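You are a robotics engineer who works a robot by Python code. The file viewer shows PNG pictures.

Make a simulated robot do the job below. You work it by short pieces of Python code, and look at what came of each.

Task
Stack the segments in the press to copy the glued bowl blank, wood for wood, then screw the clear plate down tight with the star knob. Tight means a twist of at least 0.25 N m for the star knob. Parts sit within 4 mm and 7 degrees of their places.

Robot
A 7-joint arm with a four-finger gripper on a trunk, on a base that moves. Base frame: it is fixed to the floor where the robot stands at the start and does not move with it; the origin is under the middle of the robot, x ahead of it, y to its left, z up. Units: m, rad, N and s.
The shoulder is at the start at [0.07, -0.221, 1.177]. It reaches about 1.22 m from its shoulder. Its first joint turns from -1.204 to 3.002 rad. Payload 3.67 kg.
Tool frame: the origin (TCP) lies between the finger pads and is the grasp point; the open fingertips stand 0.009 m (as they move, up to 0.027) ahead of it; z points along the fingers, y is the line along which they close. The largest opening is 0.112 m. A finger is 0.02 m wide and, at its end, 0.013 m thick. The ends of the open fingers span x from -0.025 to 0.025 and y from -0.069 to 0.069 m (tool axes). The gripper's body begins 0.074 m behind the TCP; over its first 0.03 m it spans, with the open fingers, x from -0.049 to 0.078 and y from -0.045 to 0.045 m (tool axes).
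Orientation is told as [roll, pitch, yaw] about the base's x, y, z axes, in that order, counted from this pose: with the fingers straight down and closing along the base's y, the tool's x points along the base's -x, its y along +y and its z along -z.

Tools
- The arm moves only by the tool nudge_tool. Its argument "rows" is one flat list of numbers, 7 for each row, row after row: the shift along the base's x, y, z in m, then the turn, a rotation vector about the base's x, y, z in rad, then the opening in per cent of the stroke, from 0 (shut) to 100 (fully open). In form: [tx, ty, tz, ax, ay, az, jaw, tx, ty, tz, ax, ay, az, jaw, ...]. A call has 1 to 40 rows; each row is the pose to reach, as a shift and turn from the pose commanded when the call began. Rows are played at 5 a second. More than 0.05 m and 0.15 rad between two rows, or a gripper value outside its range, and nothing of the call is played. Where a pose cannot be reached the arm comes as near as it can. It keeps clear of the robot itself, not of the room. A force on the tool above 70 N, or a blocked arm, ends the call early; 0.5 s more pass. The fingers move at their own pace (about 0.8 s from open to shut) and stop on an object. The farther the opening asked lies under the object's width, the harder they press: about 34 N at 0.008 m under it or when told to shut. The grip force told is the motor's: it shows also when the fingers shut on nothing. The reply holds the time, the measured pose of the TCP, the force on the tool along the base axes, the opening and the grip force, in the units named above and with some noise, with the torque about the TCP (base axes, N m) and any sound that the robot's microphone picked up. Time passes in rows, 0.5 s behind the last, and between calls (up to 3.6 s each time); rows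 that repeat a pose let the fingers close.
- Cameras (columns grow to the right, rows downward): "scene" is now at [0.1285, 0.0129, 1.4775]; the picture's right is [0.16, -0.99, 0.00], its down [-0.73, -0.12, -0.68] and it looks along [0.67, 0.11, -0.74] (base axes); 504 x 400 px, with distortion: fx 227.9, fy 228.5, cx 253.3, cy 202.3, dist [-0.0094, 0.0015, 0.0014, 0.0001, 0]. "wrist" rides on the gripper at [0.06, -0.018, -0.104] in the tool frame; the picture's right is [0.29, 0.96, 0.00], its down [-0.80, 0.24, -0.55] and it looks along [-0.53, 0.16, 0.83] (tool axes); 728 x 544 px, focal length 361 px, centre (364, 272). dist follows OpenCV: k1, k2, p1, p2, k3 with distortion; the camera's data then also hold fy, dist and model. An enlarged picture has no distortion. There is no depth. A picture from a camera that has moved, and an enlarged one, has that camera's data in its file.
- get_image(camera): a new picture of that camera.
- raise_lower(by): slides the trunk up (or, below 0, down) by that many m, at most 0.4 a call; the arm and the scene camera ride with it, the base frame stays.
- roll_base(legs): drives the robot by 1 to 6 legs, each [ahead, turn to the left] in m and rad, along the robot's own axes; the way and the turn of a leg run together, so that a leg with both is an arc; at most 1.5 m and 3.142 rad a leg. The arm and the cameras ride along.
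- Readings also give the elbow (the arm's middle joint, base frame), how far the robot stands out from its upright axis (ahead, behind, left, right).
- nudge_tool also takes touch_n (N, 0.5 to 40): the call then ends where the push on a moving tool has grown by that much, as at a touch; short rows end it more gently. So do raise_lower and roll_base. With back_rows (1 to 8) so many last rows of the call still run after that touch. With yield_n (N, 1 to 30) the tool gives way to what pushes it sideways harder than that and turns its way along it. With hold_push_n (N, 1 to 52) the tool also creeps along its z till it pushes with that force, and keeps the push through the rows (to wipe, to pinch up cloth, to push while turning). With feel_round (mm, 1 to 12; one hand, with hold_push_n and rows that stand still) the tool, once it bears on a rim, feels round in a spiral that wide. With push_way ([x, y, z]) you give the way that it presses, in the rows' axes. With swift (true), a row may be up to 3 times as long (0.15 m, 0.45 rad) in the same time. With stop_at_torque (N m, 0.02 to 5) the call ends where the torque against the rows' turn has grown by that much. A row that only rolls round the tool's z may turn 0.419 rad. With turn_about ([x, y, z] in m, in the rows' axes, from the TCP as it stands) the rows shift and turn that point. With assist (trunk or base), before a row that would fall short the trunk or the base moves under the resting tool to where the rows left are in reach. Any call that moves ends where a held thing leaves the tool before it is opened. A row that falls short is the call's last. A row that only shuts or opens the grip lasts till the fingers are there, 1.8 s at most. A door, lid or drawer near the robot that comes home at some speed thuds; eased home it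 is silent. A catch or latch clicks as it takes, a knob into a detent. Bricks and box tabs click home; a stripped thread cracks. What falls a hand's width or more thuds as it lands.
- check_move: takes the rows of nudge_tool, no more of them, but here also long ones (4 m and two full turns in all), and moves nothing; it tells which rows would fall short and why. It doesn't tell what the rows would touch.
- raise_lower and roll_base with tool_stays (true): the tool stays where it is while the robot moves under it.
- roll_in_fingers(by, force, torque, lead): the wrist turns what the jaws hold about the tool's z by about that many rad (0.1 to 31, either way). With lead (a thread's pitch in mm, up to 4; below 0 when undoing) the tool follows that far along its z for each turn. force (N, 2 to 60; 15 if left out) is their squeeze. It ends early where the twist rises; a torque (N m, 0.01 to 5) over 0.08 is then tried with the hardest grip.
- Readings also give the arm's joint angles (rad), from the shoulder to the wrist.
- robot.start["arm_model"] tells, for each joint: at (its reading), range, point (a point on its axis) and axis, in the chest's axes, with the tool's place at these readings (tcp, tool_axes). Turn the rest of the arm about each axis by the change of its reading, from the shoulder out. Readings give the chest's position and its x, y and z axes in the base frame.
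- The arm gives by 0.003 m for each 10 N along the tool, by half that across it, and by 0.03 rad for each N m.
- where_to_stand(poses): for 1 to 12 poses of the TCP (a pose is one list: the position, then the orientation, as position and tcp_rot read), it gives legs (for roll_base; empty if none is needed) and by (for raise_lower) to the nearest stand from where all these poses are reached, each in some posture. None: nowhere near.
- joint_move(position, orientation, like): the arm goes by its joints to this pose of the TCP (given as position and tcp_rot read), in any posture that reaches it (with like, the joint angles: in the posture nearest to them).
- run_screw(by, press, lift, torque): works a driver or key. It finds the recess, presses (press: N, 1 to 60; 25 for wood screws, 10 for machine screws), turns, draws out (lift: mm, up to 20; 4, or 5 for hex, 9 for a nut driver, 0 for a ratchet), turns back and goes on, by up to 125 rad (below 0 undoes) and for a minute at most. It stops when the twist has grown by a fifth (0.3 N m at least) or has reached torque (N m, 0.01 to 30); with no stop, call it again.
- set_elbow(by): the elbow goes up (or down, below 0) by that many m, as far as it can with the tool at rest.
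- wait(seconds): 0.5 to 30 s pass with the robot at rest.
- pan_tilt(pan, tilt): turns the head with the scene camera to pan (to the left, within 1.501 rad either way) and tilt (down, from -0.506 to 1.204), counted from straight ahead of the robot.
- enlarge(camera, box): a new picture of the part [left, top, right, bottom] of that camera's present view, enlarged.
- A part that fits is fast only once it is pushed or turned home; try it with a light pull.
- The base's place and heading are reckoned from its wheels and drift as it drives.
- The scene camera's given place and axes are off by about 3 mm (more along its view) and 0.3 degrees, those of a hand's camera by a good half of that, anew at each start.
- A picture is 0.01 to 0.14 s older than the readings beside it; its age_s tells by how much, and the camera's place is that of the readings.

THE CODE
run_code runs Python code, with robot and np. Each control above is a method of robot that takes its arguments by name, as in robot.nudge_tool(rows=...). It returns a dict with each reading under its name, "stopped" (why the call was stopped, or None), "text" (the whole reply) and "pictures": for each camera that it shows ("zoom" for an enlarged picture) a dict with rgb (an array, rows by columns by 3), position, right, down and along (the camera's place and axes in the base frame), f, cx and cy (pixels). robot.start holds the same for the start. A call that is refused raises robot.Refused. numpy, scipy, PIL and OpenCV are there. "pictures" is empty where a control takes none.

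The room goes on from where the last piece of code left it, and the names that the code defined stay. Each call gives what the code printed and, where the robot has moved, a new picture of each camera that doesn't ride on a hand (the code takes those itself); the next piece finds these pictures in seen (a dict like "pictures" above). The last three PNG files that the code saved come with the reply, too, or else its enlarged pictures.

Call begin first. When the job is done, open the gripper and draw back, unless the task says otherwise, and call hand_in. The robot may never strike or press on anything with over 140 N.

Request:
begin()

```text
The code runs in /workdir/runs/start0.
t: 0.0
position: [0.3931, 0.3553, 1.2406]
tcp_rot: [-0.001, 0.0, -0.002]
force: [-0.1, 0.3, -0.6]
ft_torque: [0.01, 0.0, 0.03]
gripper_width: 0.112
grip_force: 0.1
joint angles: [2.087, -0.145, 1.742, 1.688, 2.089, 1.592, -1.258]
elbow: [0.5096, -0.1101, 1.4315]
trunk travel left (down, up): [-0.625, 0.215]
robot x, y, heading: [-0.0016, 0.0023, 0.002]
stands out: [0.602, 0.28, 0.433, 0.3]
chest position: [-0.0003, 0.0005, 1.1772]
chest axes: [[1.0, 0.0, -0.0002], [0.0, 1.0, 0.0], [0.0002, 0.0, 1.0]]
head pan, tilt: [0.164, 0.827]
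at 0 s; pictures: scene
```

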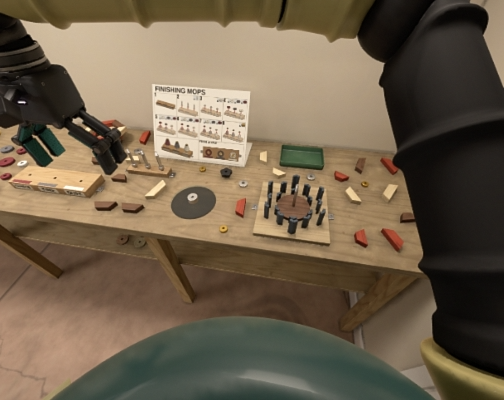

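```python
from PIL import Image
print(robot.start.keys())
print(robot.start['arm_model'])
def save(p,name,scale=1):
    im=Image.fromarray(np.asarray(p['rgb']).astype(np.uint8))
    if scale!=1: im=im.resize((int(im.width*scale),int(im.height*scale)),Image.LANCZOS)
    im.save(name)
r=robot.enlarge(camera='scene',box=[220,130,430,270]); save(r['pictures']['zoom'],'a.png')
print({k:v for k,v in r['pictures']['zoom'].items() if k!='rgb'}, r['pictures']['zoom']['rgb'].shape)
r=robot.enlarge(camera='scene',box=[0,100,230,250]); save(r['pictures']['zoom'],'b.png')
r=robot.get_image(camera='wrist'); save(r['pictures']['wrist'],'c.png')
print({k:v for k,v in r['pictures']['wrist'].items() if k!='rgb'})
```

```text
dict_keys(['stopped', 'text', 't', 'position', 'tcp_rot', 'force', 'ft_torque', 'gripper_width', 'grip_force', 'joint angles', 'elbow', 'trunk travel left (down, up)', 'robot x, y, heading', 'stands out', 'chest position', 'chest axes', 'head pan, tilt', 'pictures', 'arm_model'])
{'at': [2.08794, -0.14434, 1.74254, 1.68843, 2.08829, 1.59104, -1.25751], 'range': [[-1.15192, 2.96706], [-0.40143, 2.56563], [-2.56563, 2.56563], [0.03491, 2.51327], [-2.86234, 2.86234], [-2.00713, 2.00713], [-3.00197, 3.00197]], 'point': [[0.0698, -0.1361, 0.0001], [0.0698, -0.2215, 0.0001], [0.204, -0.199, 0.0764], [0.5095, -0.111, 0.2574], [0.4927, 0.0445, 0.2787], [0.3924, 0.3551, 0.2854], [0.3924, 0.3551, 0.2304]], 'axis': [[0.0, -1.0, 0.0], [0.4945, 0.0, -0.8692], [0.8602, 0.1438, 0.4893], [-0.4658, -0.1692, 0.8686], [-0.3071, 0.9514, 0.0206], [-0.9516, -0.3072, -0.0006], [0.0005, 0.0004, -1.0]], 'slides': [False, False, False, False, False, False, False], 'tcp': [0.3925, 0.3552, 0.0639], 'tool_axes': [[-1.0, 0.001, -0.0005], [0.001, 1.0, 0.0004], [0.0005, 0.0004, -1.0]]}
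{'position': array([0.1285, 0.0129, 1.4775]), 'right': array([ 0.163 , -0.9866,  0.    ]), 'down': array([-0.7266, -0.12  , -0.6766]), 'along': array([ 0.6675,  0.1103, -0.7364]), 'f': 543.7, 'cx': 79.6, 'cy': 203.8, 'age_s': 0.041} (396, 504, 3)
{'position': array([0.3325, 0.3359, 1.3436]), 'right': array([-0.2856,  0.9584,  0.0011]), 'down': array([0.7981, 0.2372, 0.554 ]), 'along': array([ 0.5306,  0.1591, -0.8325]), 'f': 361.0, 'cx': 364.0, 'cy': 272.0, 'age_s': 0.031}
at 0 s; pictures: a.png, b.png, c.png
```

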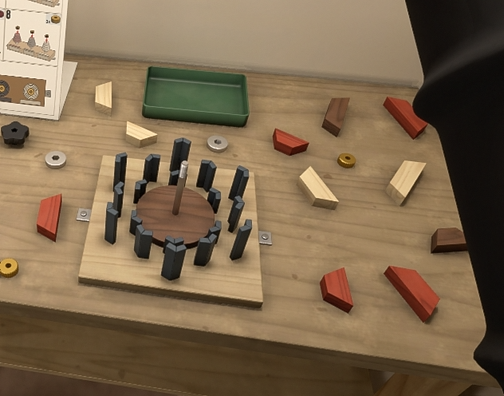

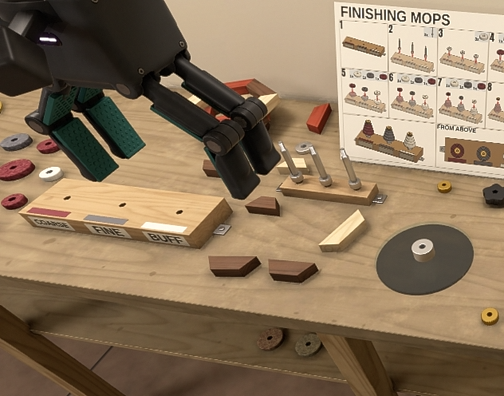

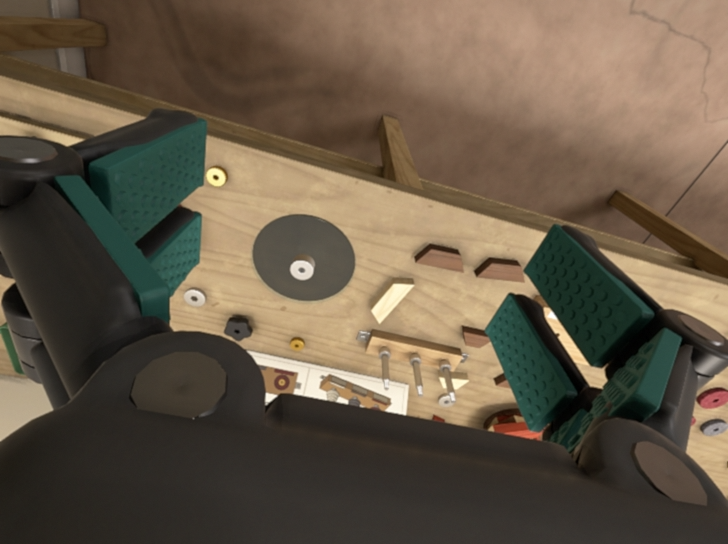

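```python
import cv2, json, pickle
from scipy.spatial.transform import Rotation as Rot
np.set_printoptions(precision=4,suppress=True,linewidth=160)
def ray(p,u,v):
    if 'dist' in p and p.get('dist') is not None:
        K=np.array([[p['f'],0,p['cx']],[0,p.get('fy',p['f']),p['cy']],[0,0,1]])
        x,y=cv2.undistortPoints(np.array([[[u,v]]],float),K,np.array(p['dist'],float))[0,0]
    else:
        x=(u-p['cx'])/p['f']; y=(v-p['cy'])/p['f']
    d=x*np.array(p['right'])+y*np.array(p['down'])+np.array(p['along'])
    return np.array(p['position']),d/np.linalg.norm(d)
def onz(p,u,v,z):
    o,d=ray(p,u,v); return o+d*(z-o[2])/d[2]
def proj(p,X):
    X=np.atleast_2d(X)-np.array(p['position'])
    R=np.array([p['right'],p['down'],p['along']]); c=X@R.T
    if 'dist' in p and p.get('dist') is not None:
        K=np.array([[p['f'],0,p['cx']],[0,p.get('fy',p['f']),p['cy']],[0,0,1]])
        return cv2.projectPoints(c,np.zeros(3),np.zeros(3),K,np.array(p['dist'],float))[0][:,0]
    return np.stack([p['cx']+p['f']*c[:,0]/c[:,2],p['cy']+p['f']*c[:,1]/c[:,2]],1)
def tri(obs):
    A=np.zeros((3,3));b=np.zeros(3)
    for p,u,v in obs:
        o,d=ray(p,u,v); M=np.eye(3)-np.outer(d,d); A+=M;b+=M@o
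    X=np.linalg.solve(A,b)
    return X,[np.round(proj(p,X)[0]-[u,v],1) for p,u,v in obs]
s0=robot.start['pictures']['scene']; w0=r['pictures']['wrist']
print({k:v for k,v in s0.items() if k!='rgb'})
print(tri([(s0,224,229),(w0,217,176)]), tri([(s0,242.5,184),(w0,195,297)]),tri([(s0,203,169),(w0,297,344)]))
r=robot.pan_tilt(pan=0.75,tilt=0.7); print(r['text'])
save(robot.get_image(camera='scene')['pictures']['scene'],'a.png',2)
r=robot.pan_tilt(pan=-0.5,tilt=0.8)
save(robot.get_image(camera='scene')['pictures']['scene'],'b.png',2)
```

```text
{'position': array([0.1285, 0.0129, 1.4775]), 'right': array([ 0.163 , -0.9866,  0.    ]), 'down': array([-0.7266, -0.12  , -0.6766]), 'along': array([ 0.6675,  0.1103, -0.7364]), 'f': 227.9, 'cx': 253.3, 'cy': 202.3, 'fy': 228.5, 'dist': array([-0.0094,  0.0015,  0.0014,  0.0001,  0.    ]), 'model': 'radial', 'age_s': 0.041}
(array([0.5558, 0.1856, 0.8499]), [array([-0.6,  1.2]), array([-1.8,  2.5])]) (array([0.7817, 0.1657, 0.8523]), [array([-0.2,  0.8]), array([-0.9,  1.8])]) (array([0.8524, 0.3548, 0.8451]), [array([-0.3,  1.1]), array([-1.1,  2.5])])
t: 1.4
position: [0.3931, 0.3553, 1.2406]
tcp_rot: [-0.001, 0.0, -0.002]
force: [-0.6, -0.4, -1.0]
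ft_torque: [-0.03, -0.02, -0.02]
gripper_width: 0.112
grip_force: 0.1
joint angles: [2.087, -0.145, 1.742, 1.688, 2.089, 1.592, -1.258]
elbow: [0.5096, -0.1101, 1.4315]
trunk travel left (down, up): [-0.625, 0.215]
robot x, y, heading: [-0.0016, 0.0023, 0.002]
stands out: [0.602, 0.28, 0.433, 0.3]
chest position: [-0.0003, 0.0005, 1.1772]
chest axes: [[1.0, 0.0, -0.0002], [0.0, 1.0, 0.0], [0.0002, 0.0, 1.0]]
head pan, tilt: [0.75, 0.702]
at 3 s; pictures: scene, a.png, b.png
```

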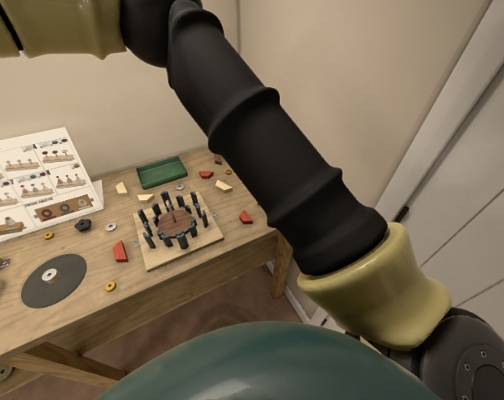

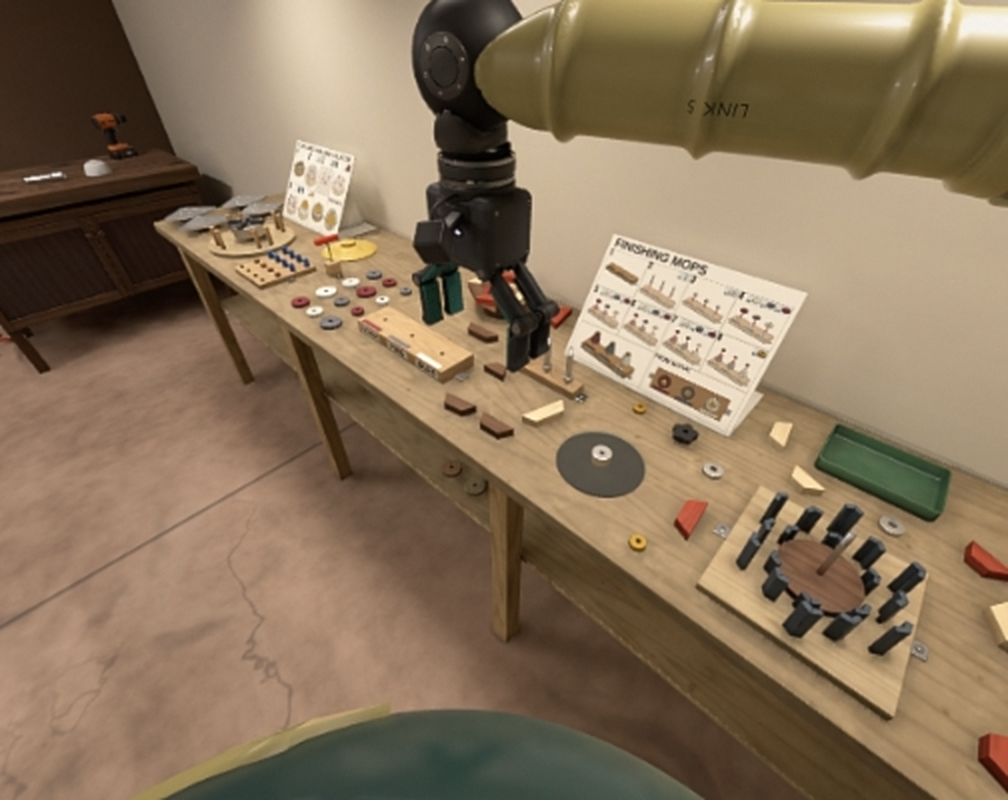

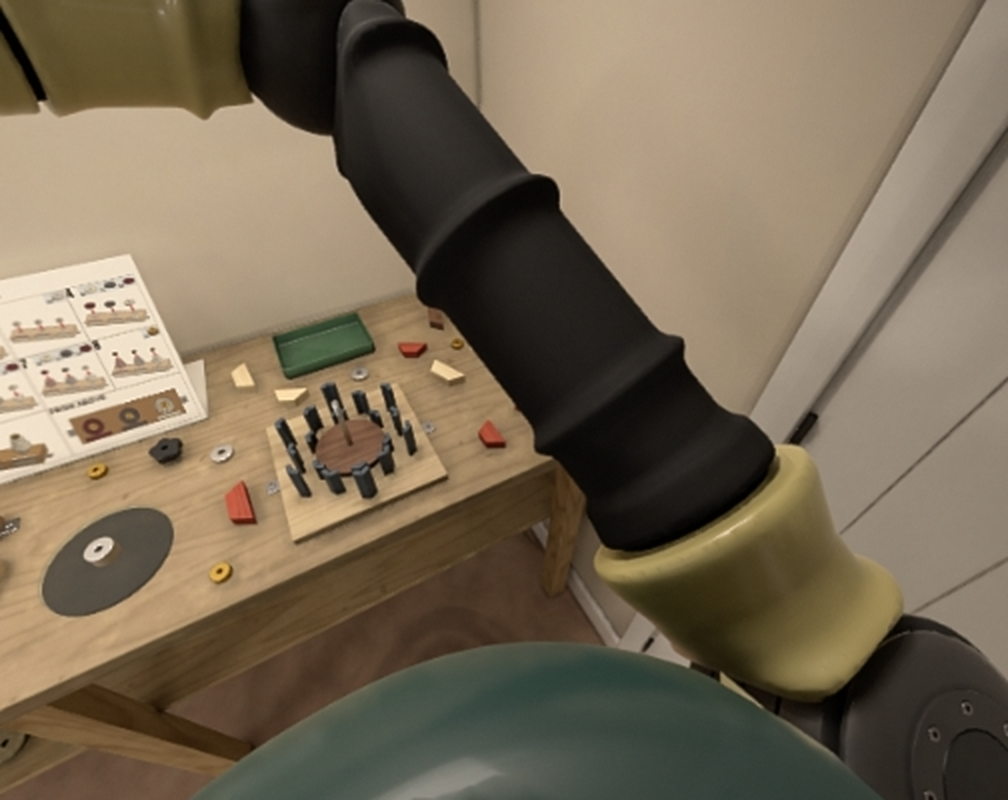

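```python
R0=np.diag([-1.,1,-1])
def Rof(rpy): return Rot.from_euler('xyz',rpy).as_matrix()@R0
def rpyof(R): return Rot.from_matrix(R@R0.T).as_euler('xyz')
def Ryaw(y): return Rof([0,0,y])
S={'last':r,'jaw':100}
def upd(r):
    if 'position' in r: S['last']=r
    return r
def cur():
    r=S['last']; return np.array(r['position']),Rof(r['tcp_rot'])
def brief(r):
    print('t',r['t'],'p',np.array(r['position']),'rot',np.array(r['tcp_rot']),'F',r['force'],'T',r['ft_torque'],'w',r['gripper_width'],'g',r['grip_force'],'stop:',r['stopped'])
def mkrows(p,R,jaw,step=0.04,astep=0.12,hold=0,p0=None,Rc=None):
    if p0 is None: p0,Rc=cur()
    d=np.array(p)-p0; rv=Rot.from_matrix(R@Rc.T).as_rotvec()
    n=max(1,int(np.ceil(max(np.linalg.norm(d)/step,np.linalg.norm(rv)/astep))))
    rows=[list(d*k/n)+list(rv*k/n)+[jaw] for k in range(1,n+1)]
    return rows+[rows[-1]]*hold
def flat(rows): return [float(x) for r in rows for x in r]
def goto(p,R=None,jaw=None,step=0.04,astep=0.12,hold=0,v=True,**kw):
    if R is None: R=cur()[1]
    if jaw is None: jaw=S['jaw']
    S['jaw']=jaw
    rows=mkrows(p,R,jaw,step,astep,hold)
    while len(rows)>40:
        r=upd(robot.nudge_tool(rows=flat(rows[:36]),**kw))
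        if r['stopped']: brief(r); return r
        rows=mkrows(p,R,jaw,step,astep,hold)
    r=upd(robot.nudge_tool(rows=flat(rows),**kw))
    if v or r['stopped']: brief(r)
    return r
def chk(p,R):
    p0,Rc=cur(); rv=Rot.from_matrix(R@Rc.T).as_rotvec()
    r=robot.check_move(rows=flat([list(np.array(p)-p0)+list(rv)+[S['jaw']]])); print(r['text'])
def wr():
    r=robot.get_image(camera='wrist'); return r['pictures']['wrist']
def sc():
    r=robot.get_image(camera='scene'); return r['pictures']['scene']
def zoom(cam,box):
    return robot.enlarge(camera=cam,box=[int(b) for b in box])['pictures']['zoom']
upd(robot.pan_tilt(pan=0.6,tilt=0.7))
print(onz(s0,112,128,0.87), onz(s0,293,207,0.87))
chk([0.7,0.6,1.2],Ryaw(0))
chk([0.85,0.7,1.1],Ryaw(0))
chk([0.65,-0.05,1.1],Ryaw(0))
r=goto([0.6,0.45,1.24],Ryaw(0))
print(r['text'])
save(wr(),'a.png')
```

```text
[1.0773 0.9153 0.87  ] [ 0.6799 -0.039   0.87  ]
would fall short: row 1 (row 1: joint 2 at its end (1 is at the shoulder); short by 0.171 m and 0.0 rad; no clear posture reaches the last pose from here; with assist the robot looks for a place from which the rows are in reach)
would fall short: row 1 (row 1: joint 2 at its end (1 is at the shoulder); short by 0.353 m and 0.0 rad; no clear posture reaches the last pose from here; with assist the robot looks for a place from which the rows are in reach)
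every row is in reach
t 6.6 p [0.6004 0.4491 1.2427] rot [-0.002  0.005 -0.001] F [0.0, -0.4, 0.3] T [-0.02, -0.01, 0.02] w 0.112 g 0.0 stop: None
t: 6.6
position: [0.6004, 0.4491, 1.2427]
tcp_rot: [-0.002, 0.005, -0.001]
force: [0.0, -0.4, 0.3]
ft_torque: [-0.02, -0.01, 0.02]
gripper_width: 0.112
grip_force: 0.0
joint angles: [2.012, -0.337, 1.644, 1.052, 1.977, 1.709, -1.709]
elbow: [0.4997, -0.0142, 1.3826]
joints allow a turn about the tool's z of: [2.443, -1.222]
trunk travel left (down, up): [-0.625, 0.215]
robot x, y, heading: [-0.0016, 0.0023, 0.002]
stands out: [0.649, 0.28, 0.527, 0.307]
chest position: [-0.0003, 0.0005, 1.1772]
chest axes: [[1.0, -0.0001, -0.0002], [0.0001, 1.0, 0.0], [0.0002, 0.0, 1.0]]
head pan, tilt: [0.6, 0.7]
at 7 s; pictures: scene, a.png
```

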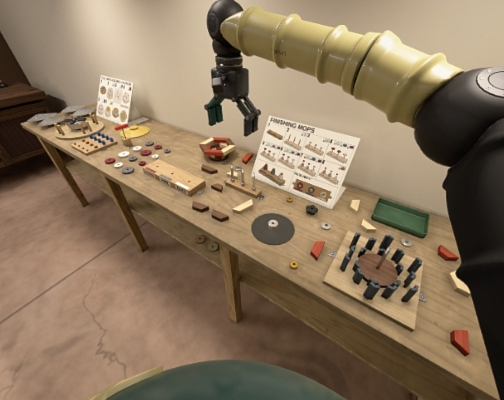

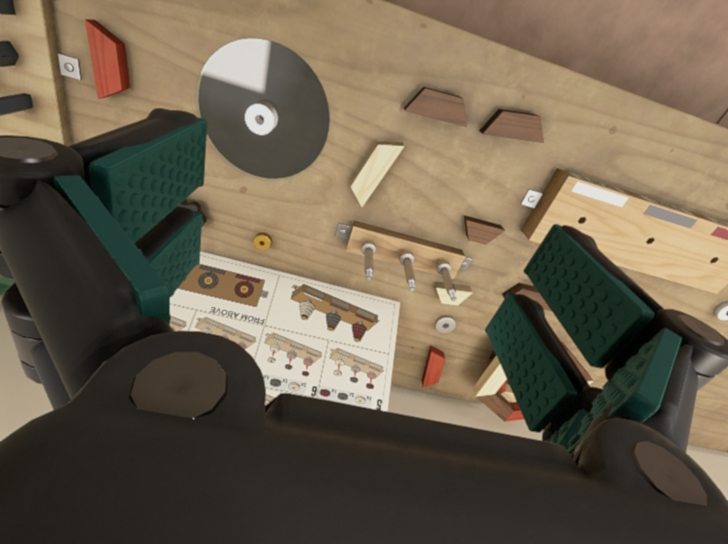

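```python
s1=sc()
z=zoom('scene',[185,125,265,185]); save(z,'a.png',2)
z=zoom('scene',[170,150,330,270]); save(z,'b.png',2)
z=zoom('scene',[290,180,490,360]); save(z,'c.png',2)
print(onz(s1,217,150,0.87))
```

```text
[0.9951 0.9033 0.87  ]
at 7 s; pictures: a.png, b.png, c.png
```

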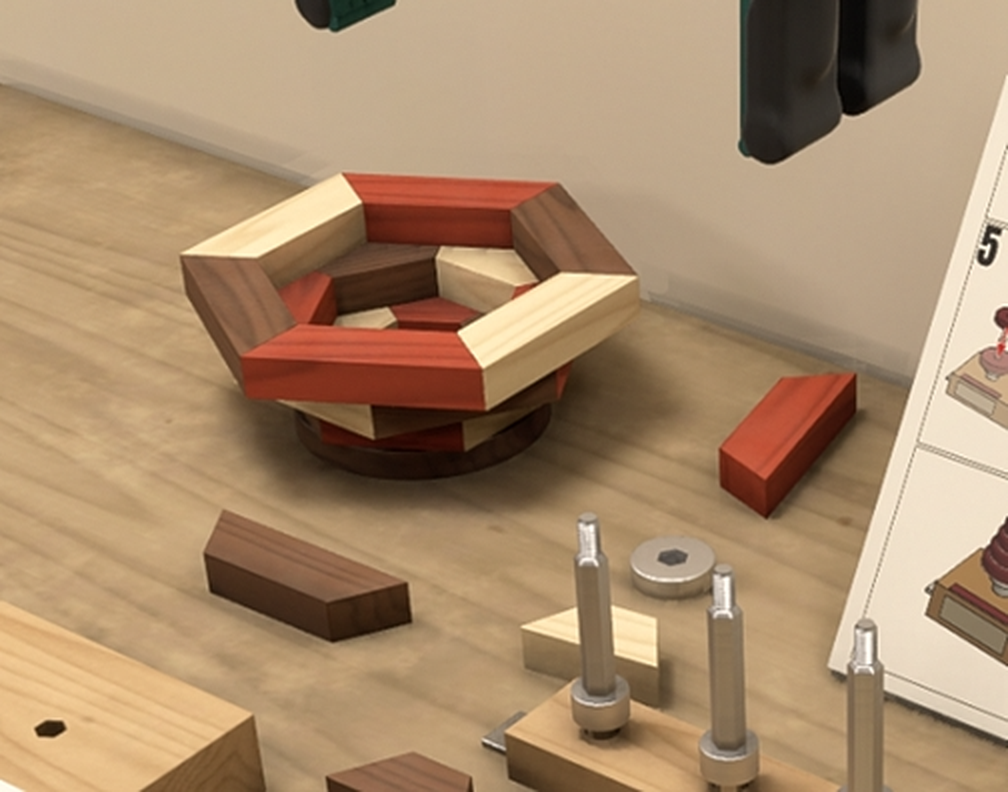

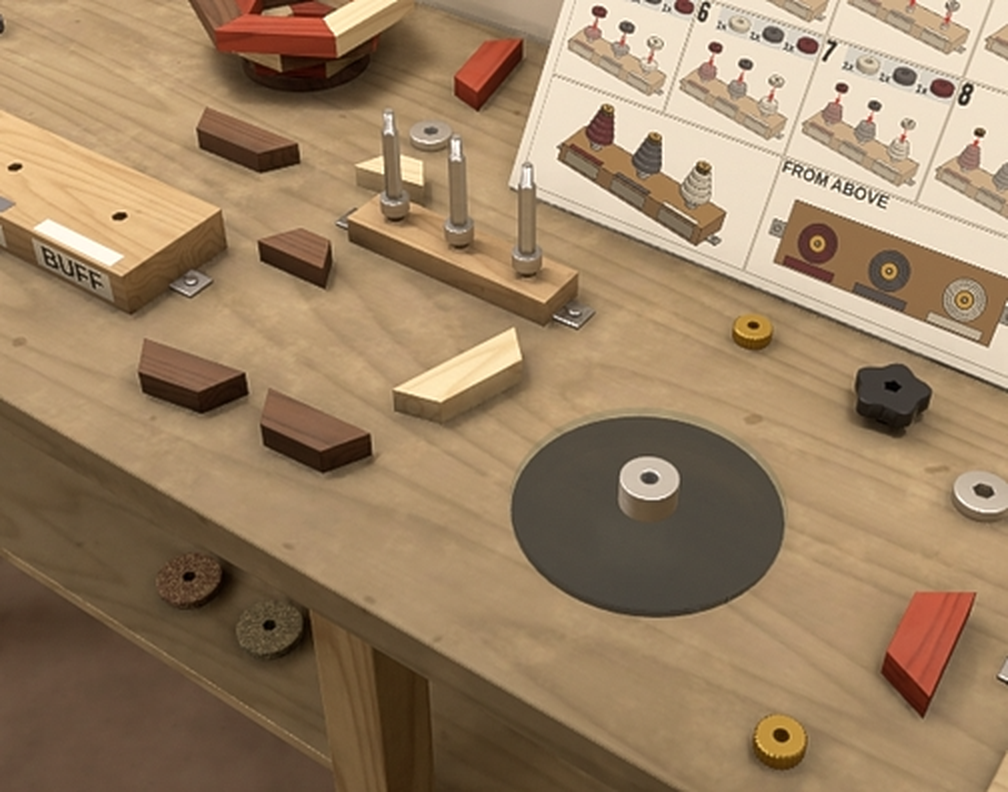

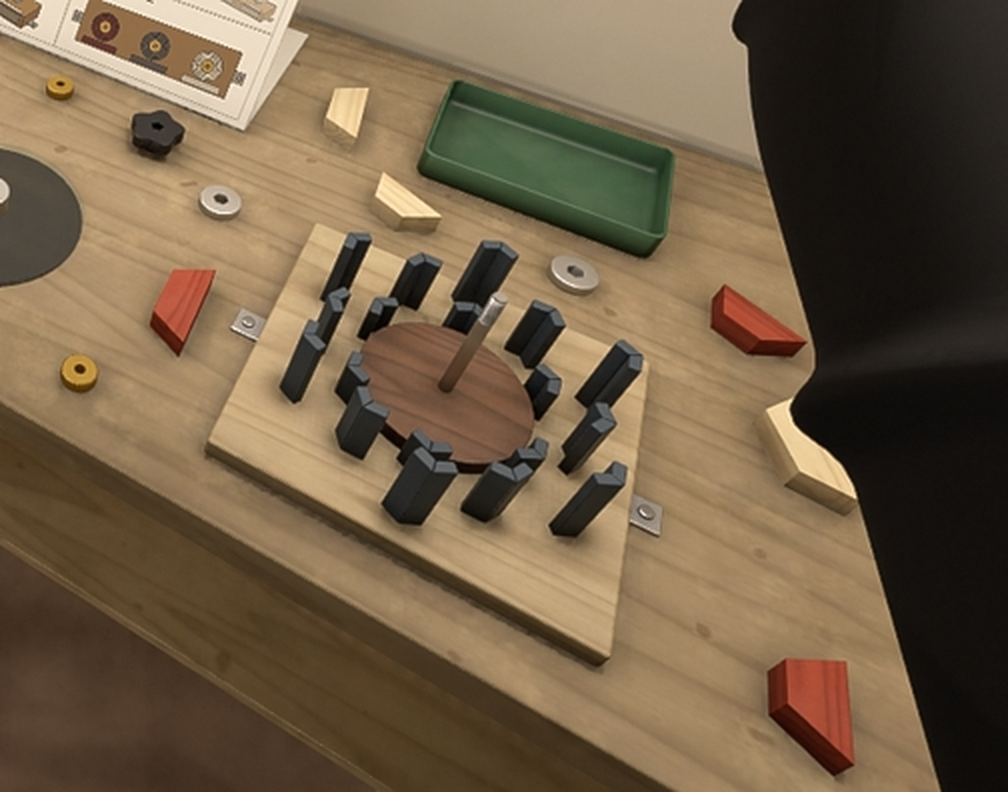

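```python
import time
upd(robot.pan_tilt(pan=-0.1,tilt=0.8))
r=goto([0.68,-0.02,1.2],Ryaw(0)); wA=wr(); save(wA,'a.png',1.5)
r=goto([0.68,-0.33,1.2],Ryaw(0)); wB=wr(); save(wB,'b.png',1.5)
print(r['text'])
```

```text
t 11.2 p [ 0.6797 -0.0176  1.198 ] rot [ 0.004 -0.002 -0.001] F [0.1, -0.1, 0.2] T [0.02, -0.01, 0.01] w 0.112 g 0.1 stop: stopped in row 12: the arm was blocked (forearm on something outside); the commanded pose is now the measured one
t 11.8 p [ 0.6788 -0.0165  1.197 ] rot [ 0.003 -0.002 -0.001] F [0.4, -0.5, 0.5] T [0.03, -0.02, 0.0] w 0.112 g 0.1 stop: stopped in row 2: the arm was blocked (forearm on something outside); the commanded pose is now the measured one
t: 11.8
position: [0.6788, -0.0165, 1.197]
tcp_rot: [0.003, -0.002, -0.001]
force: [0.4, -0.5, 0.5]
ft_torque: [0.03, -0.02, 0.0]
gripper_width: 0.112
grip_force: 0.1
joint angles: [1.936, 0.546, 1.59, 1.784, 1.922, 1.7, -1.876]
elbow: [0.5028, -0.4601, 1.3433]
joints allow a turn about the tool's z of: [5.585, -1.222]
the forearm leant on something, up to 20 N
trunk travel left (down, up): [-0.625, 0.215]
robot x, y, heading: [-0.0016, 0.0023, 0.002]
stands out: [0.732, 0.28, 0.3, 0.535]
chest position: [-0.0001, 0.0008, 1.177]
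chest axes: [[1.0, 0.0, -0.0004], [0.0, 1.0, -0.0003], [0.0004, 0.0003, 1.0]]
head pan, tilt: [-0.098, 0.801]
stops so far: 2
stopped in row 2: the arm was blocked (forearm on something outside); the commanded pose is now the measured one
at 12 s; pictures: scene, a.png, b.png
```

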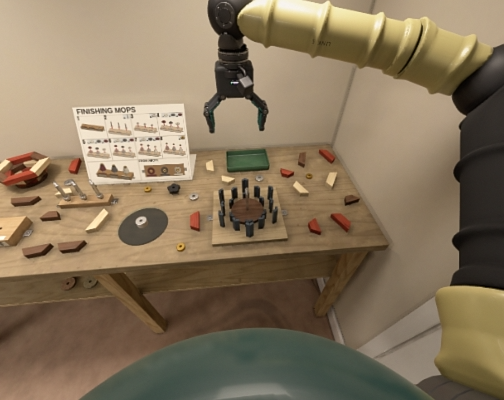

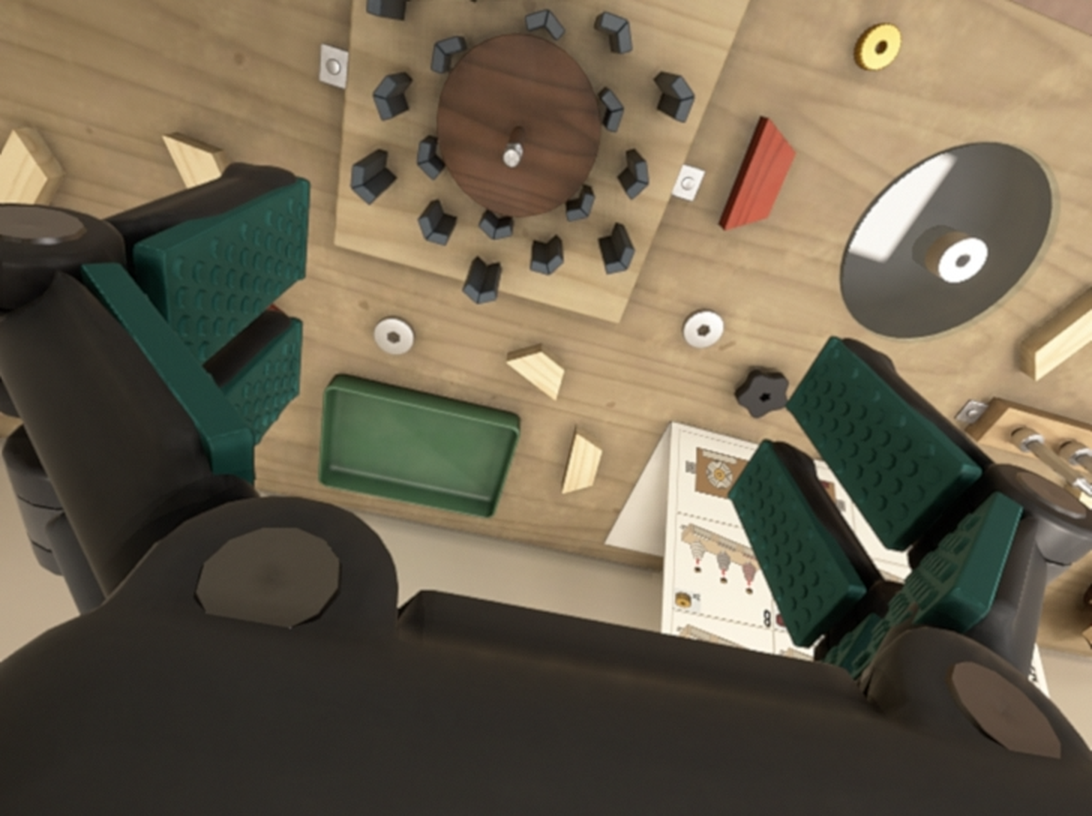

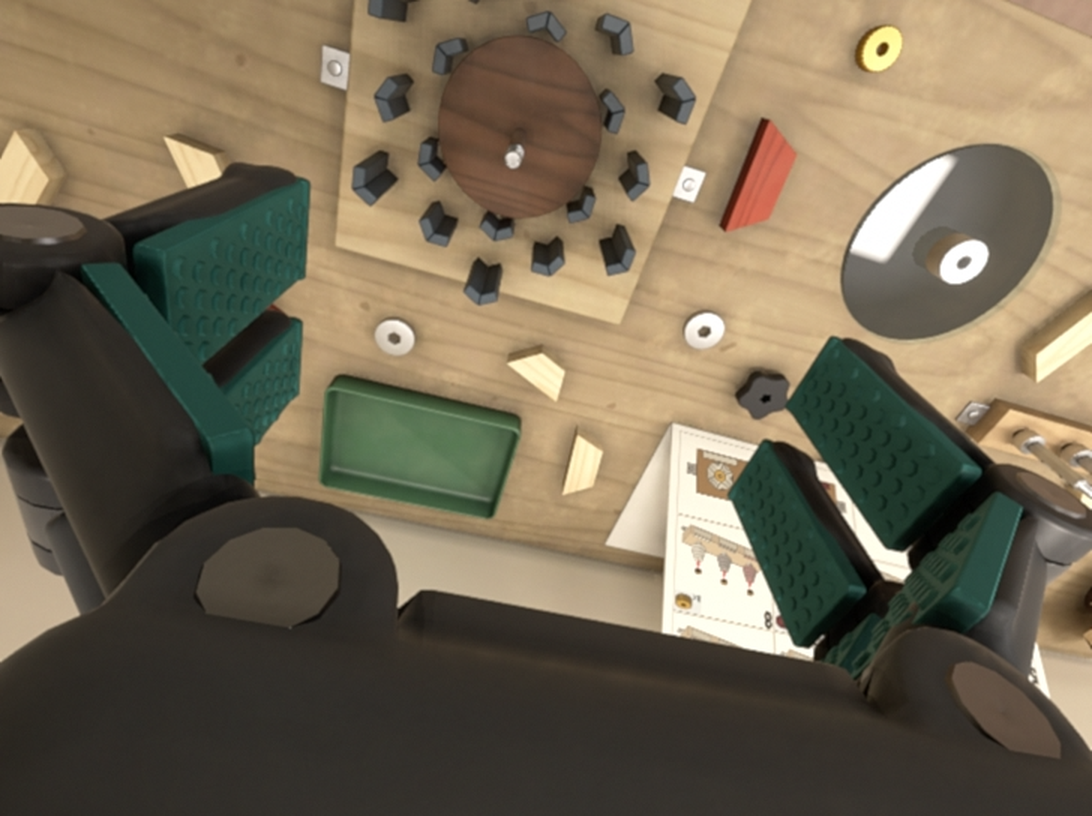

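```python
class Stop(Exception): pass
_goto=goto
def goto(p,R=None,jaw=None,ok=False,**kw):
    r=_goto(p,R,jaw,**kw)
    if r['stopped'] and not ok: raise Stop(r['stopped'])
    return r
r=goto([0.6,0.15,1.22],Ryaw(0)); print(r['text'])
s2=sc()
z=zoom('scene',[260,130,400,260]); save(z,'a.png',2); zR=z
z=zoom('scene',[0,130,200,270]); save(z,'b.png',2); zL=z
```

```text
t 13.3 p [0.6001 0.1479 1.2209] rot [ 0.001 -0.002 -0.002] F [-0.4, 0.0, -0.3] T [0.01, 0.02, -0.03] w 0.112 g 0.2 stop: None
t: 13.3
position: [0.6001, 0.1479, 1.2209]
tcp_rot: [0.001, -0.002, -0.002]
force: [-0.4, 0.0, -0.3]
ft_torque: [0.01, 0.02, -0.03]
gripper_width: 0.112
grip_force: 0.2
joint angles: [1.988, 0.272, 1.625, 1.752, 1.997, 1.655, -1.632]
elbow: [0.5357, -0.3252, 1.3861]
joints allow a turn about the tool's z of: [5.236, -1.396]
the forearm leant on something, up to 7 N
trunk travel left (down, up): [-0.625, 0.215]
robot x, y, heading: [-0.0016, 0.0023, 0.002]
stands out: [0.655, 0.28, 0.3, 0.393]
chest position: [-0.0009, 0.0002, 1.1778]
chest axes: [[1.0, -0.0002, -0.0002], [0.0002, 1.0, -0.0001], [0.0002, 0.0001, 1.0]]
head pan, tilt: [-0.098, 0.801]
stops so far: 2
at 13 s; pictures: scene, a.png, b.png
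```

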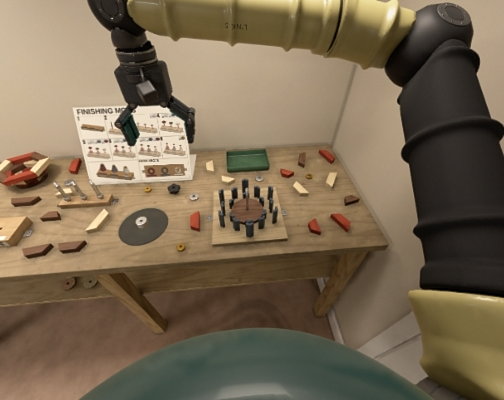

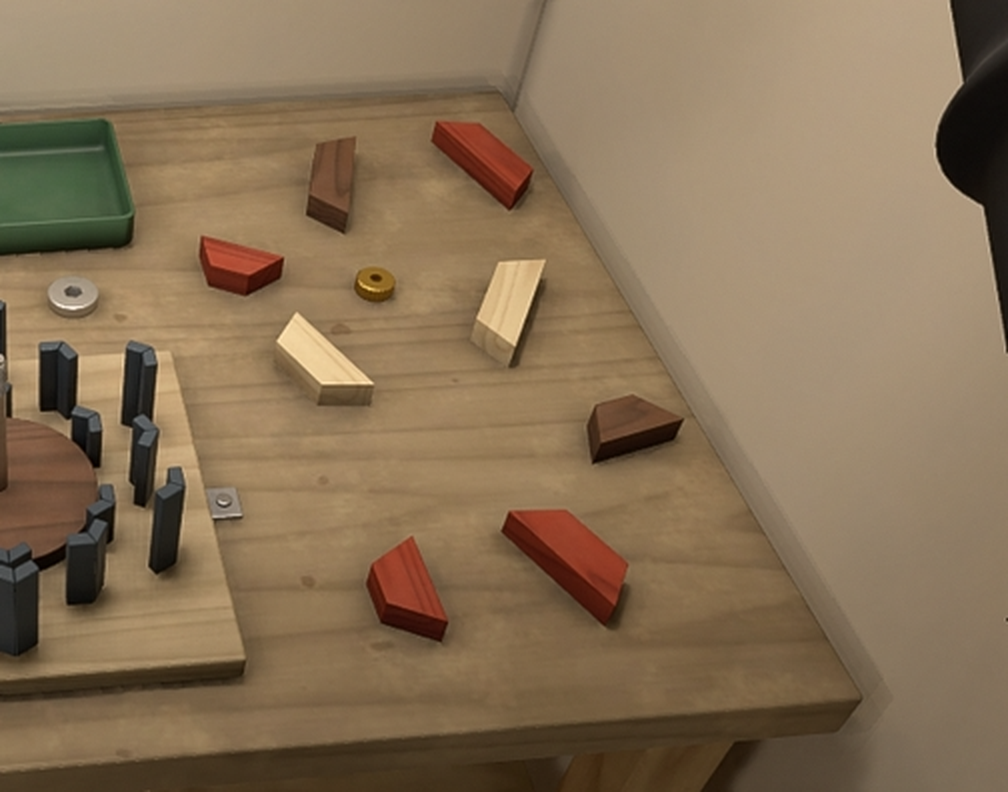

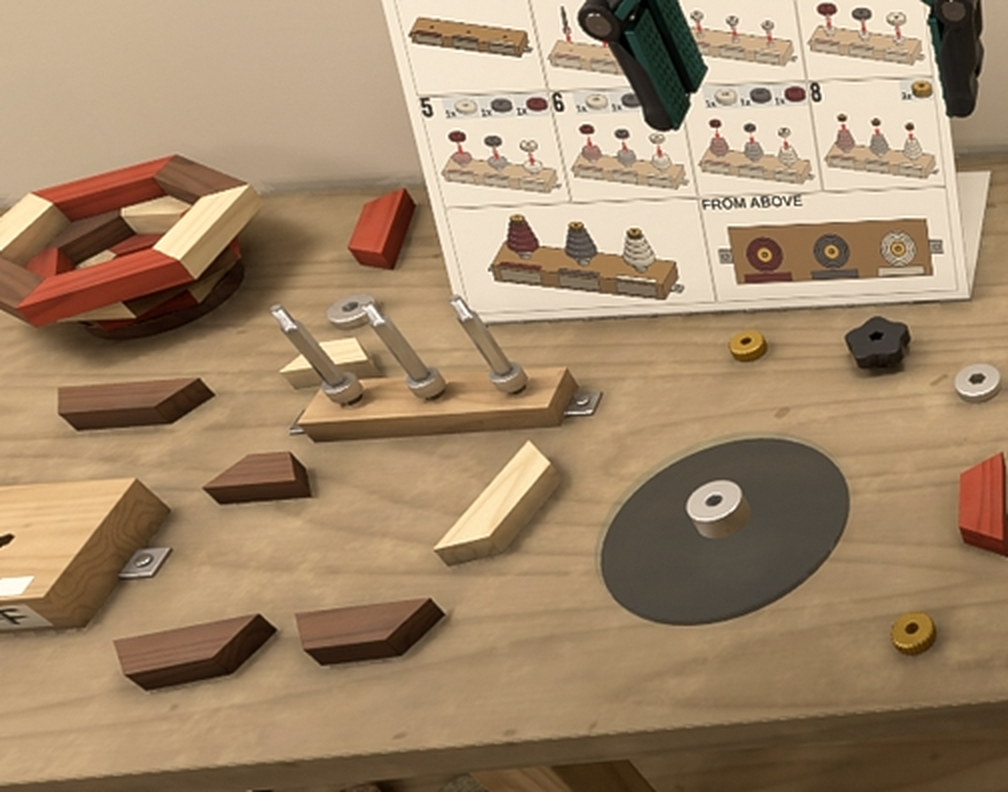

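```python
ZT=0.84
L={'W_a':(zR,332,170),'R_b':(zR,483,150),'R_c':(zR,243,256),'M_d':(zR,510,297),'M_e':(zR,325,355),'W_f':(zR,632,413),'R_g':(zR,568,552),'R_h':(zR,408,580),
'R_i':(zL,385,220),'W_j':(zL,135,390),'M_k':(zL,328,355),'W_l':(zL,258,467),'M_m':(zL,495,495),'W_n':(zL,190,640),'W_o':(zL,368,620)}
rough={}
for k,(p,u,v) in L.items():
    rough[k]=onz(p,u/2,v/2,ZT+0.018); print(k,rough[k])
for k,(u,v) in {'R_p':(195,219),'M_q':(227,179),'M_r':(209,165),'knob':(174,187),'plate':(141,220),'press':(247,208)}.items():
    rough[k]=onz(s2,u,v,ZT+0.018); print(k,rough[k])
print('corners',onz(zR,860/2,700/2,ZT),onz(zR,500/2,90/2,ZT),onz(zL,5/2,778/2,ZT), 'blank',onz(zL,165/2,295/2,ZT+0.01))
print('sheet',onz(zL,458/2,322/2,ZT),onz(zL,970/2,297/2,ZT),onz(zL,990/2,172/2,ZT))
print('floor wall',onz(s2,339,345,0),onz(s2,150,325,0), onz(s2,162,333,0),onz(s2,320,315,0))
poses=[list(rough[k][:2])+[0.86,0,0,0] for k in ['R_b','W_f','R_g','R_i','W_j','W_n','press']]
print(robot.where_to_stand(poses=poses)['text'])
```

```text
W_a [ 0.9993 -0.3236  0.858 ]
R_b [ 1.0142 -0.4485  0.858 ]
R_c [ 0.9012 -0.2336  0.858 ]
M_d [ 0.838  -0.4095  0.858 ]
M_e [ 0.7919 -0.2667  0.858 ]
W_f [ 0.7188 -0.4486  0.858 ]
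R_g [ 0.6116 -0.3661  0.858 ]
R_h [ 0.6005 -0.2677  0.858 ]
R_i [1.0503 0.7167 0.858 ]
W_j [0.8387 0.8123 0.858 ]
M_k [0.8659 0.682  0.858 ]
W_l [0.7453 0.6755 0.858 ]
M_m [0.7008 0.4935 0.858 ]
W_n [0.5946 0.642  0.858 ]
W_o [0.5993 0.5357 0.858 ]
R_p [0.6695 0.1474 0.858 ]
M_q [0.8782 0.0303 0.858 ]
M_r [0.9844 0.1097 0.858 ]
knob [0.8493 0.2462 0.858 ]
plate [0.6837 0.338  0.858 ]
press [ 0.7042 -0.0408  0.858 ]
corners [ 0.5088 -0.497   0.84  ] [ 1.1257 -0.5046  0.84  ] [0.5169 0.7168 0.84  ] blank [0.9682 0.8664 0.85  ]
sheet [0.9195 0.6115 0.84  ] [0.9102 0.1808 0.84  ] [1.1012 0.1777 0.84  ]
floor wall [ 0.3988 -0.5207  0.    ] [0.609  0.5641 0.    ] [0.5585 0.4851 0.    ] [ 0.5651 -0.4615  0.    ]
legs: [[0.0, 1.03], [0.4373, 0.0], [0.0, -0.506]]
by: 0.0
at 13 s; pictures: scene
```

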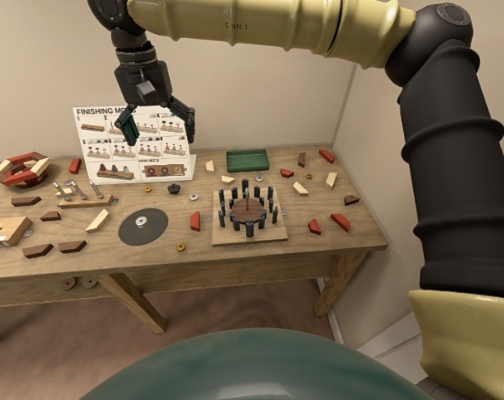

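```python
r=goto([0.45,0.2,1.25],Rof([0,0.6,0])); print(r['elbow'],r['stands out'])
wC=wr(); save(wC,'a.png',1.5)
for X in [[0.28,0,0.25],[0,0.3,0.25],[0.28,0.3,0.25],[0.2,0.2,0.25],[0.56,0.485,0]]: print(X,proj(wC,X)*1.5)
```

```text
t 15.1 p [0.4507 0.2009 1.2482] rot [-0.001  0.604  0.   ] F [-0.4, 0.4, -0.3] T [0.02, 0.02, -0.01] w 0.112 g 0.1 stop: None
[0.561, -0.2713, 1.3461] [0.66, 0.28, 0.3, 0.34]
[0.28, 0, 0.25] [[389.7942 296.3901]]
[0, 0.3, 0.25] [[565.9955 207.0422]]
[0.28, 0.3, 0.25] [[534.2102 335.6869]]
[0.2, 0.2, 0.25] [[496.8221 285.4831]]
[0.56, 0.485, 0] [[563.7097 471.9425]]
at 15 s; pictures: scene, a.png
```

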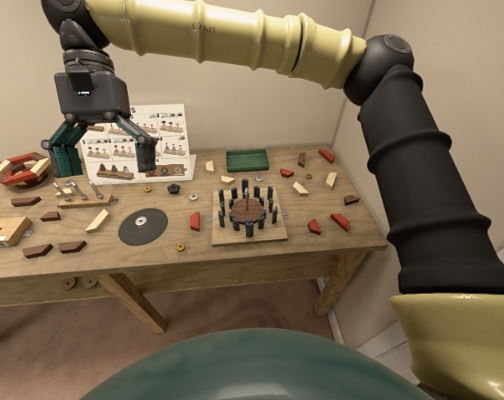

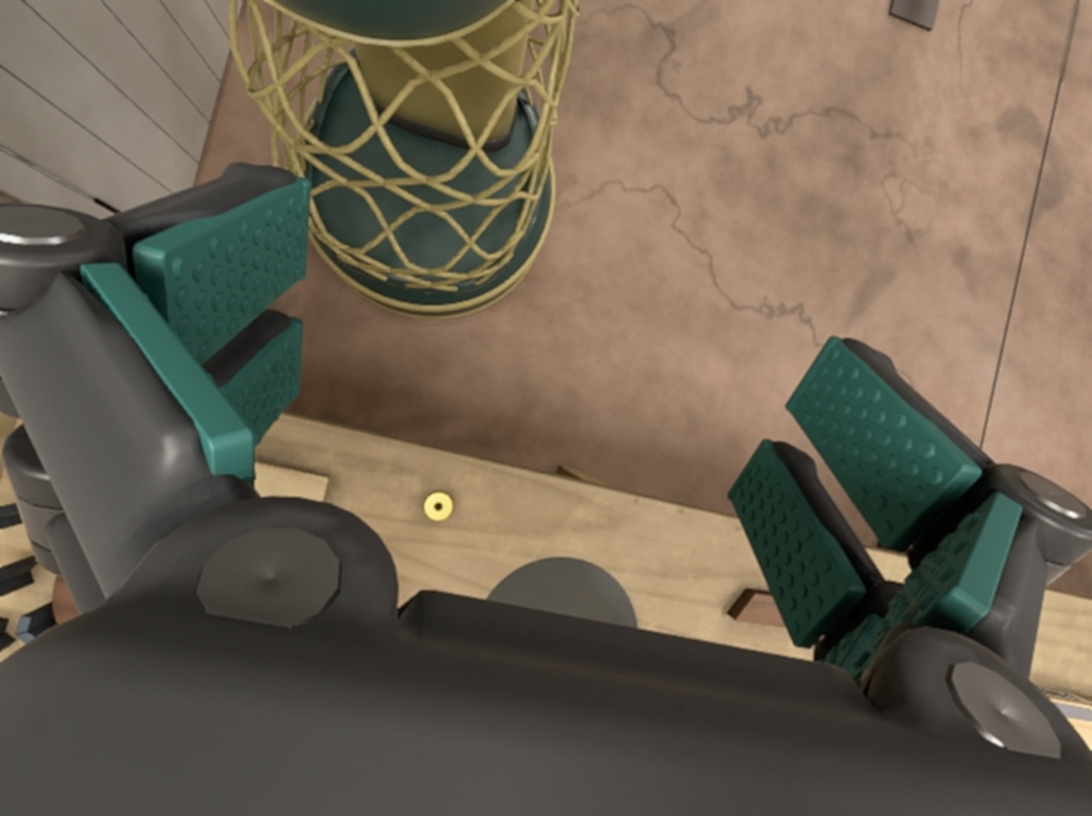

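```python
r=goto([0.5,0.1,1.3],Ryaw(0))
a=np.arctan2(0.37,0.19); d=np.hypot(0.37,0.19)
r=upd(robot.roll_base(legs=[[0,float(a)],[float(d),0],[0,float(0.5-a)]])); print(r['text'])
```

```text
t 16.7 p [0.4995 0.0985 1.2999] rot [ 0.003 -0.001  0.002] F [0.0, 0.0, -0.1] T [0.0, 0.0, -0.01] w 0.112 g 0.0 stop: None
t: 23.7
position: [0.5727, 0.7042, 1.2995]
tcp_rot: [0.0, 0.002, 0.507]
force: [-0.5, -0.4, 0.1]
ft_torque: [0.0, -0.02, 0.03]
gripper_width: 0.112
grip_force: 0.0
joint angles: [2.091, 0.365, 1.742, 1.915, 2.155, 1.717, -1.506]
elbow: [0.8013, 0.2901, 1.4268]
trunk travel left (down, up): [-0.626, 0.214]
robot x, y, heading: [0.1853, 0.3777, 0.504]
stands out: [0.594, 0.28, 0.3, 0.448]
chest position: [0.1837, 0.3776, 1.1776]
chest axes: [[0.8757, 0.4829, -0.0003], [-0.4829, 0.8757, -0.0002], [0.0002, 0.0003, 1.0]]
head pan, tilt: [-0.098, 0.801]
stops so far: 2
at 24 s; pictures: scene
```

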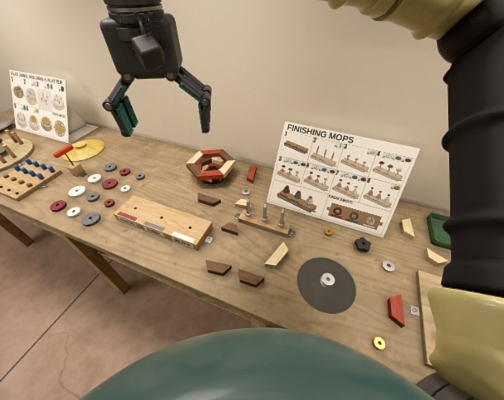

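```python
s3=sc(); z=zoom('scene',[175,135,255,195]); save(z,'a.png',2); zB1=z
print('sheet top',tri([(s3,285.5,121.5),(s2,72,107)]),tri([(s3,419,147),(s2,184,104)]))
for k,y in [('R_b',0),('W_a',0),('W_f',0),('R_g',0),('R_i',0.5),('W_j',0.5),('W_n',0.5)]:
    print(k); chk(list(rough[k][:2])+[0.87],Ryaw(y))
chk([0.95,0.86,1.12],Ryaw(0.5))
```

```text
sheet top (array([1.1198, 0.6444, 1.0777]), [array([ 1.3, -2.7]), array([0. , 2.8])]) (array([1.1117, 0.1887, 1.0786]), [array([ 1. , -1.4]), array([-0. ,  1.3])])
R_b
would fall short: row 1 (row 1: joint 7 at its end (1 is at the shoulder); short by 0.256 m and 0.087 rad; another posture of the arm reaches the last pose; with assist the robot looks for a place from which the rows are in reach)
W_a
would fall short: row 1 (row 1: joint 7 at its end (1 is at the shoulder); short by 0.092 m and 0.035 rad; another posture of the arm reaches the last pose; with assist the robot looks for a place from which the rows are in reach)
W_f
would fall short: row 1 (row 1: joint 4 at its end (1 is at the shoulder); short by 0.893 m and 0.367 rad; another posture of the arm reaches the last pose; with assist the robot looks for a place from which the rows are in reach)
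R_g
would fall short: row 1 (row 1: joint 4 at its end (1 is at the shoulder); short by 0.846 m and 0.384 rad; another posture of the arm reaches the last pose; with assist the robot looks for a place from which the rows are in reach)
R_i
every row is in reach
W_j
every row is in reach
W_n
every row is in reach
every row is in reach
at 24 s; pictures: scene, a.png
```

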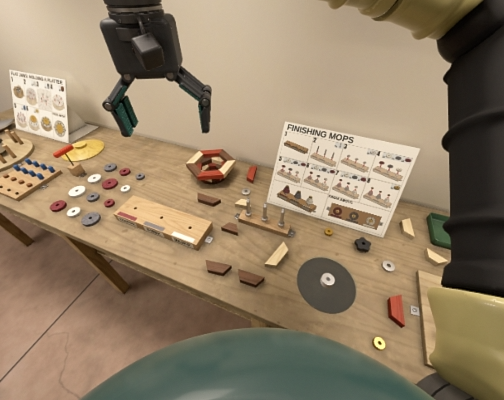

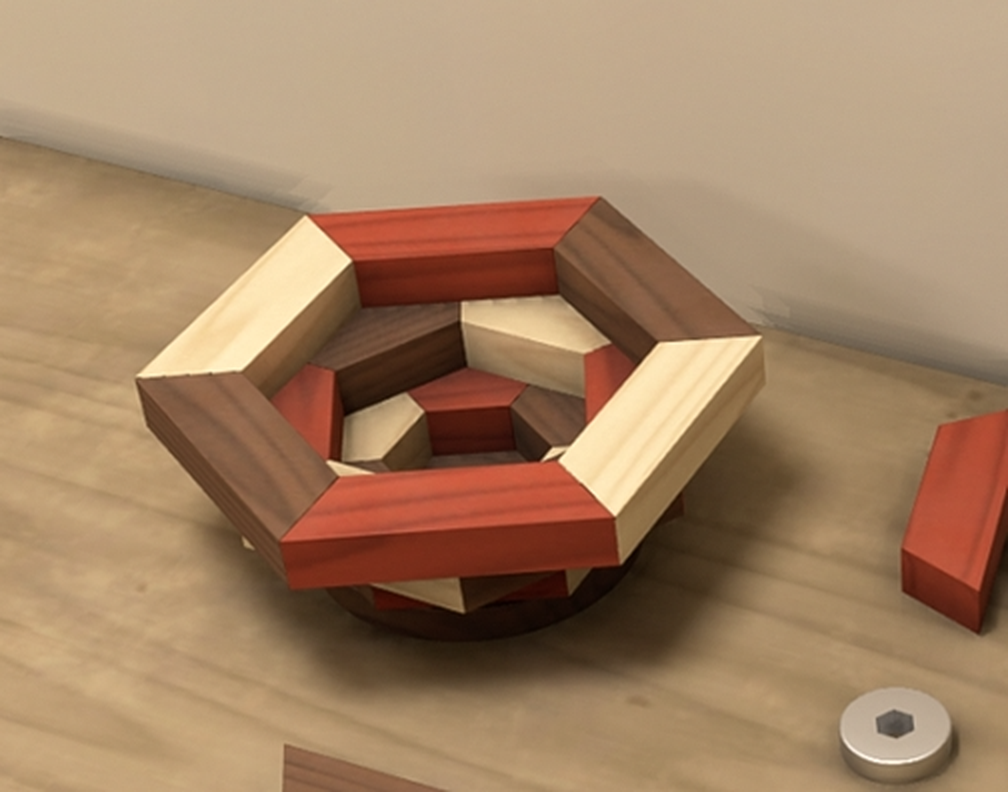

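```python
CAM=np.array([0.06,-0.018,-0.104])
def Ryp(yaw,pitch): return Rof([0,pitch,yaw])
def look_pose(X,dist,R,uv=(364,140)):
    # TCP pose such that X appears at uv at given distance
    right=np.array([0.2866,0.958,0]); down=np.array([-0.798,0.2388,-0.553]); along=np.cross(right,down)
    d=right*(uv[0]-364)/361+down*(uv[1]-272)/361+along; d/=np.linalg.norm(d)
    return np.array(X)-R@(CAM+d*dist)
R=Ryp(0.6,0.15)
p=look_pose([0.96,0.865,0.88],0.33,R); print(p)
chk(p,R)
r=goto(p,R); print(r['elbow'],r['joint angles'])
wBl=wr(); save(wBl,'a.png',1.5)
z=zoom('wrist',[224,20,504,260]); save(z,'b.png',1.5); zB2=z
```

```text
[0.9778 0.8723 1.0965]
every row is in reach
t 27.5 p [0.977  0.8697 1.0951] rot [0.002 0.149 0.599] F [0.4, -0.1, 0.8] T [-0.01, -0.02, -0.03] w 0.112 g 0.0 stop: None
[0.809, 0.452, 1.2694] [1.752, 0.101, 1.497, 0.822, 1.831, 1.772, -2.503]
at 28 s; pictures: scene, a.png, b.png
```

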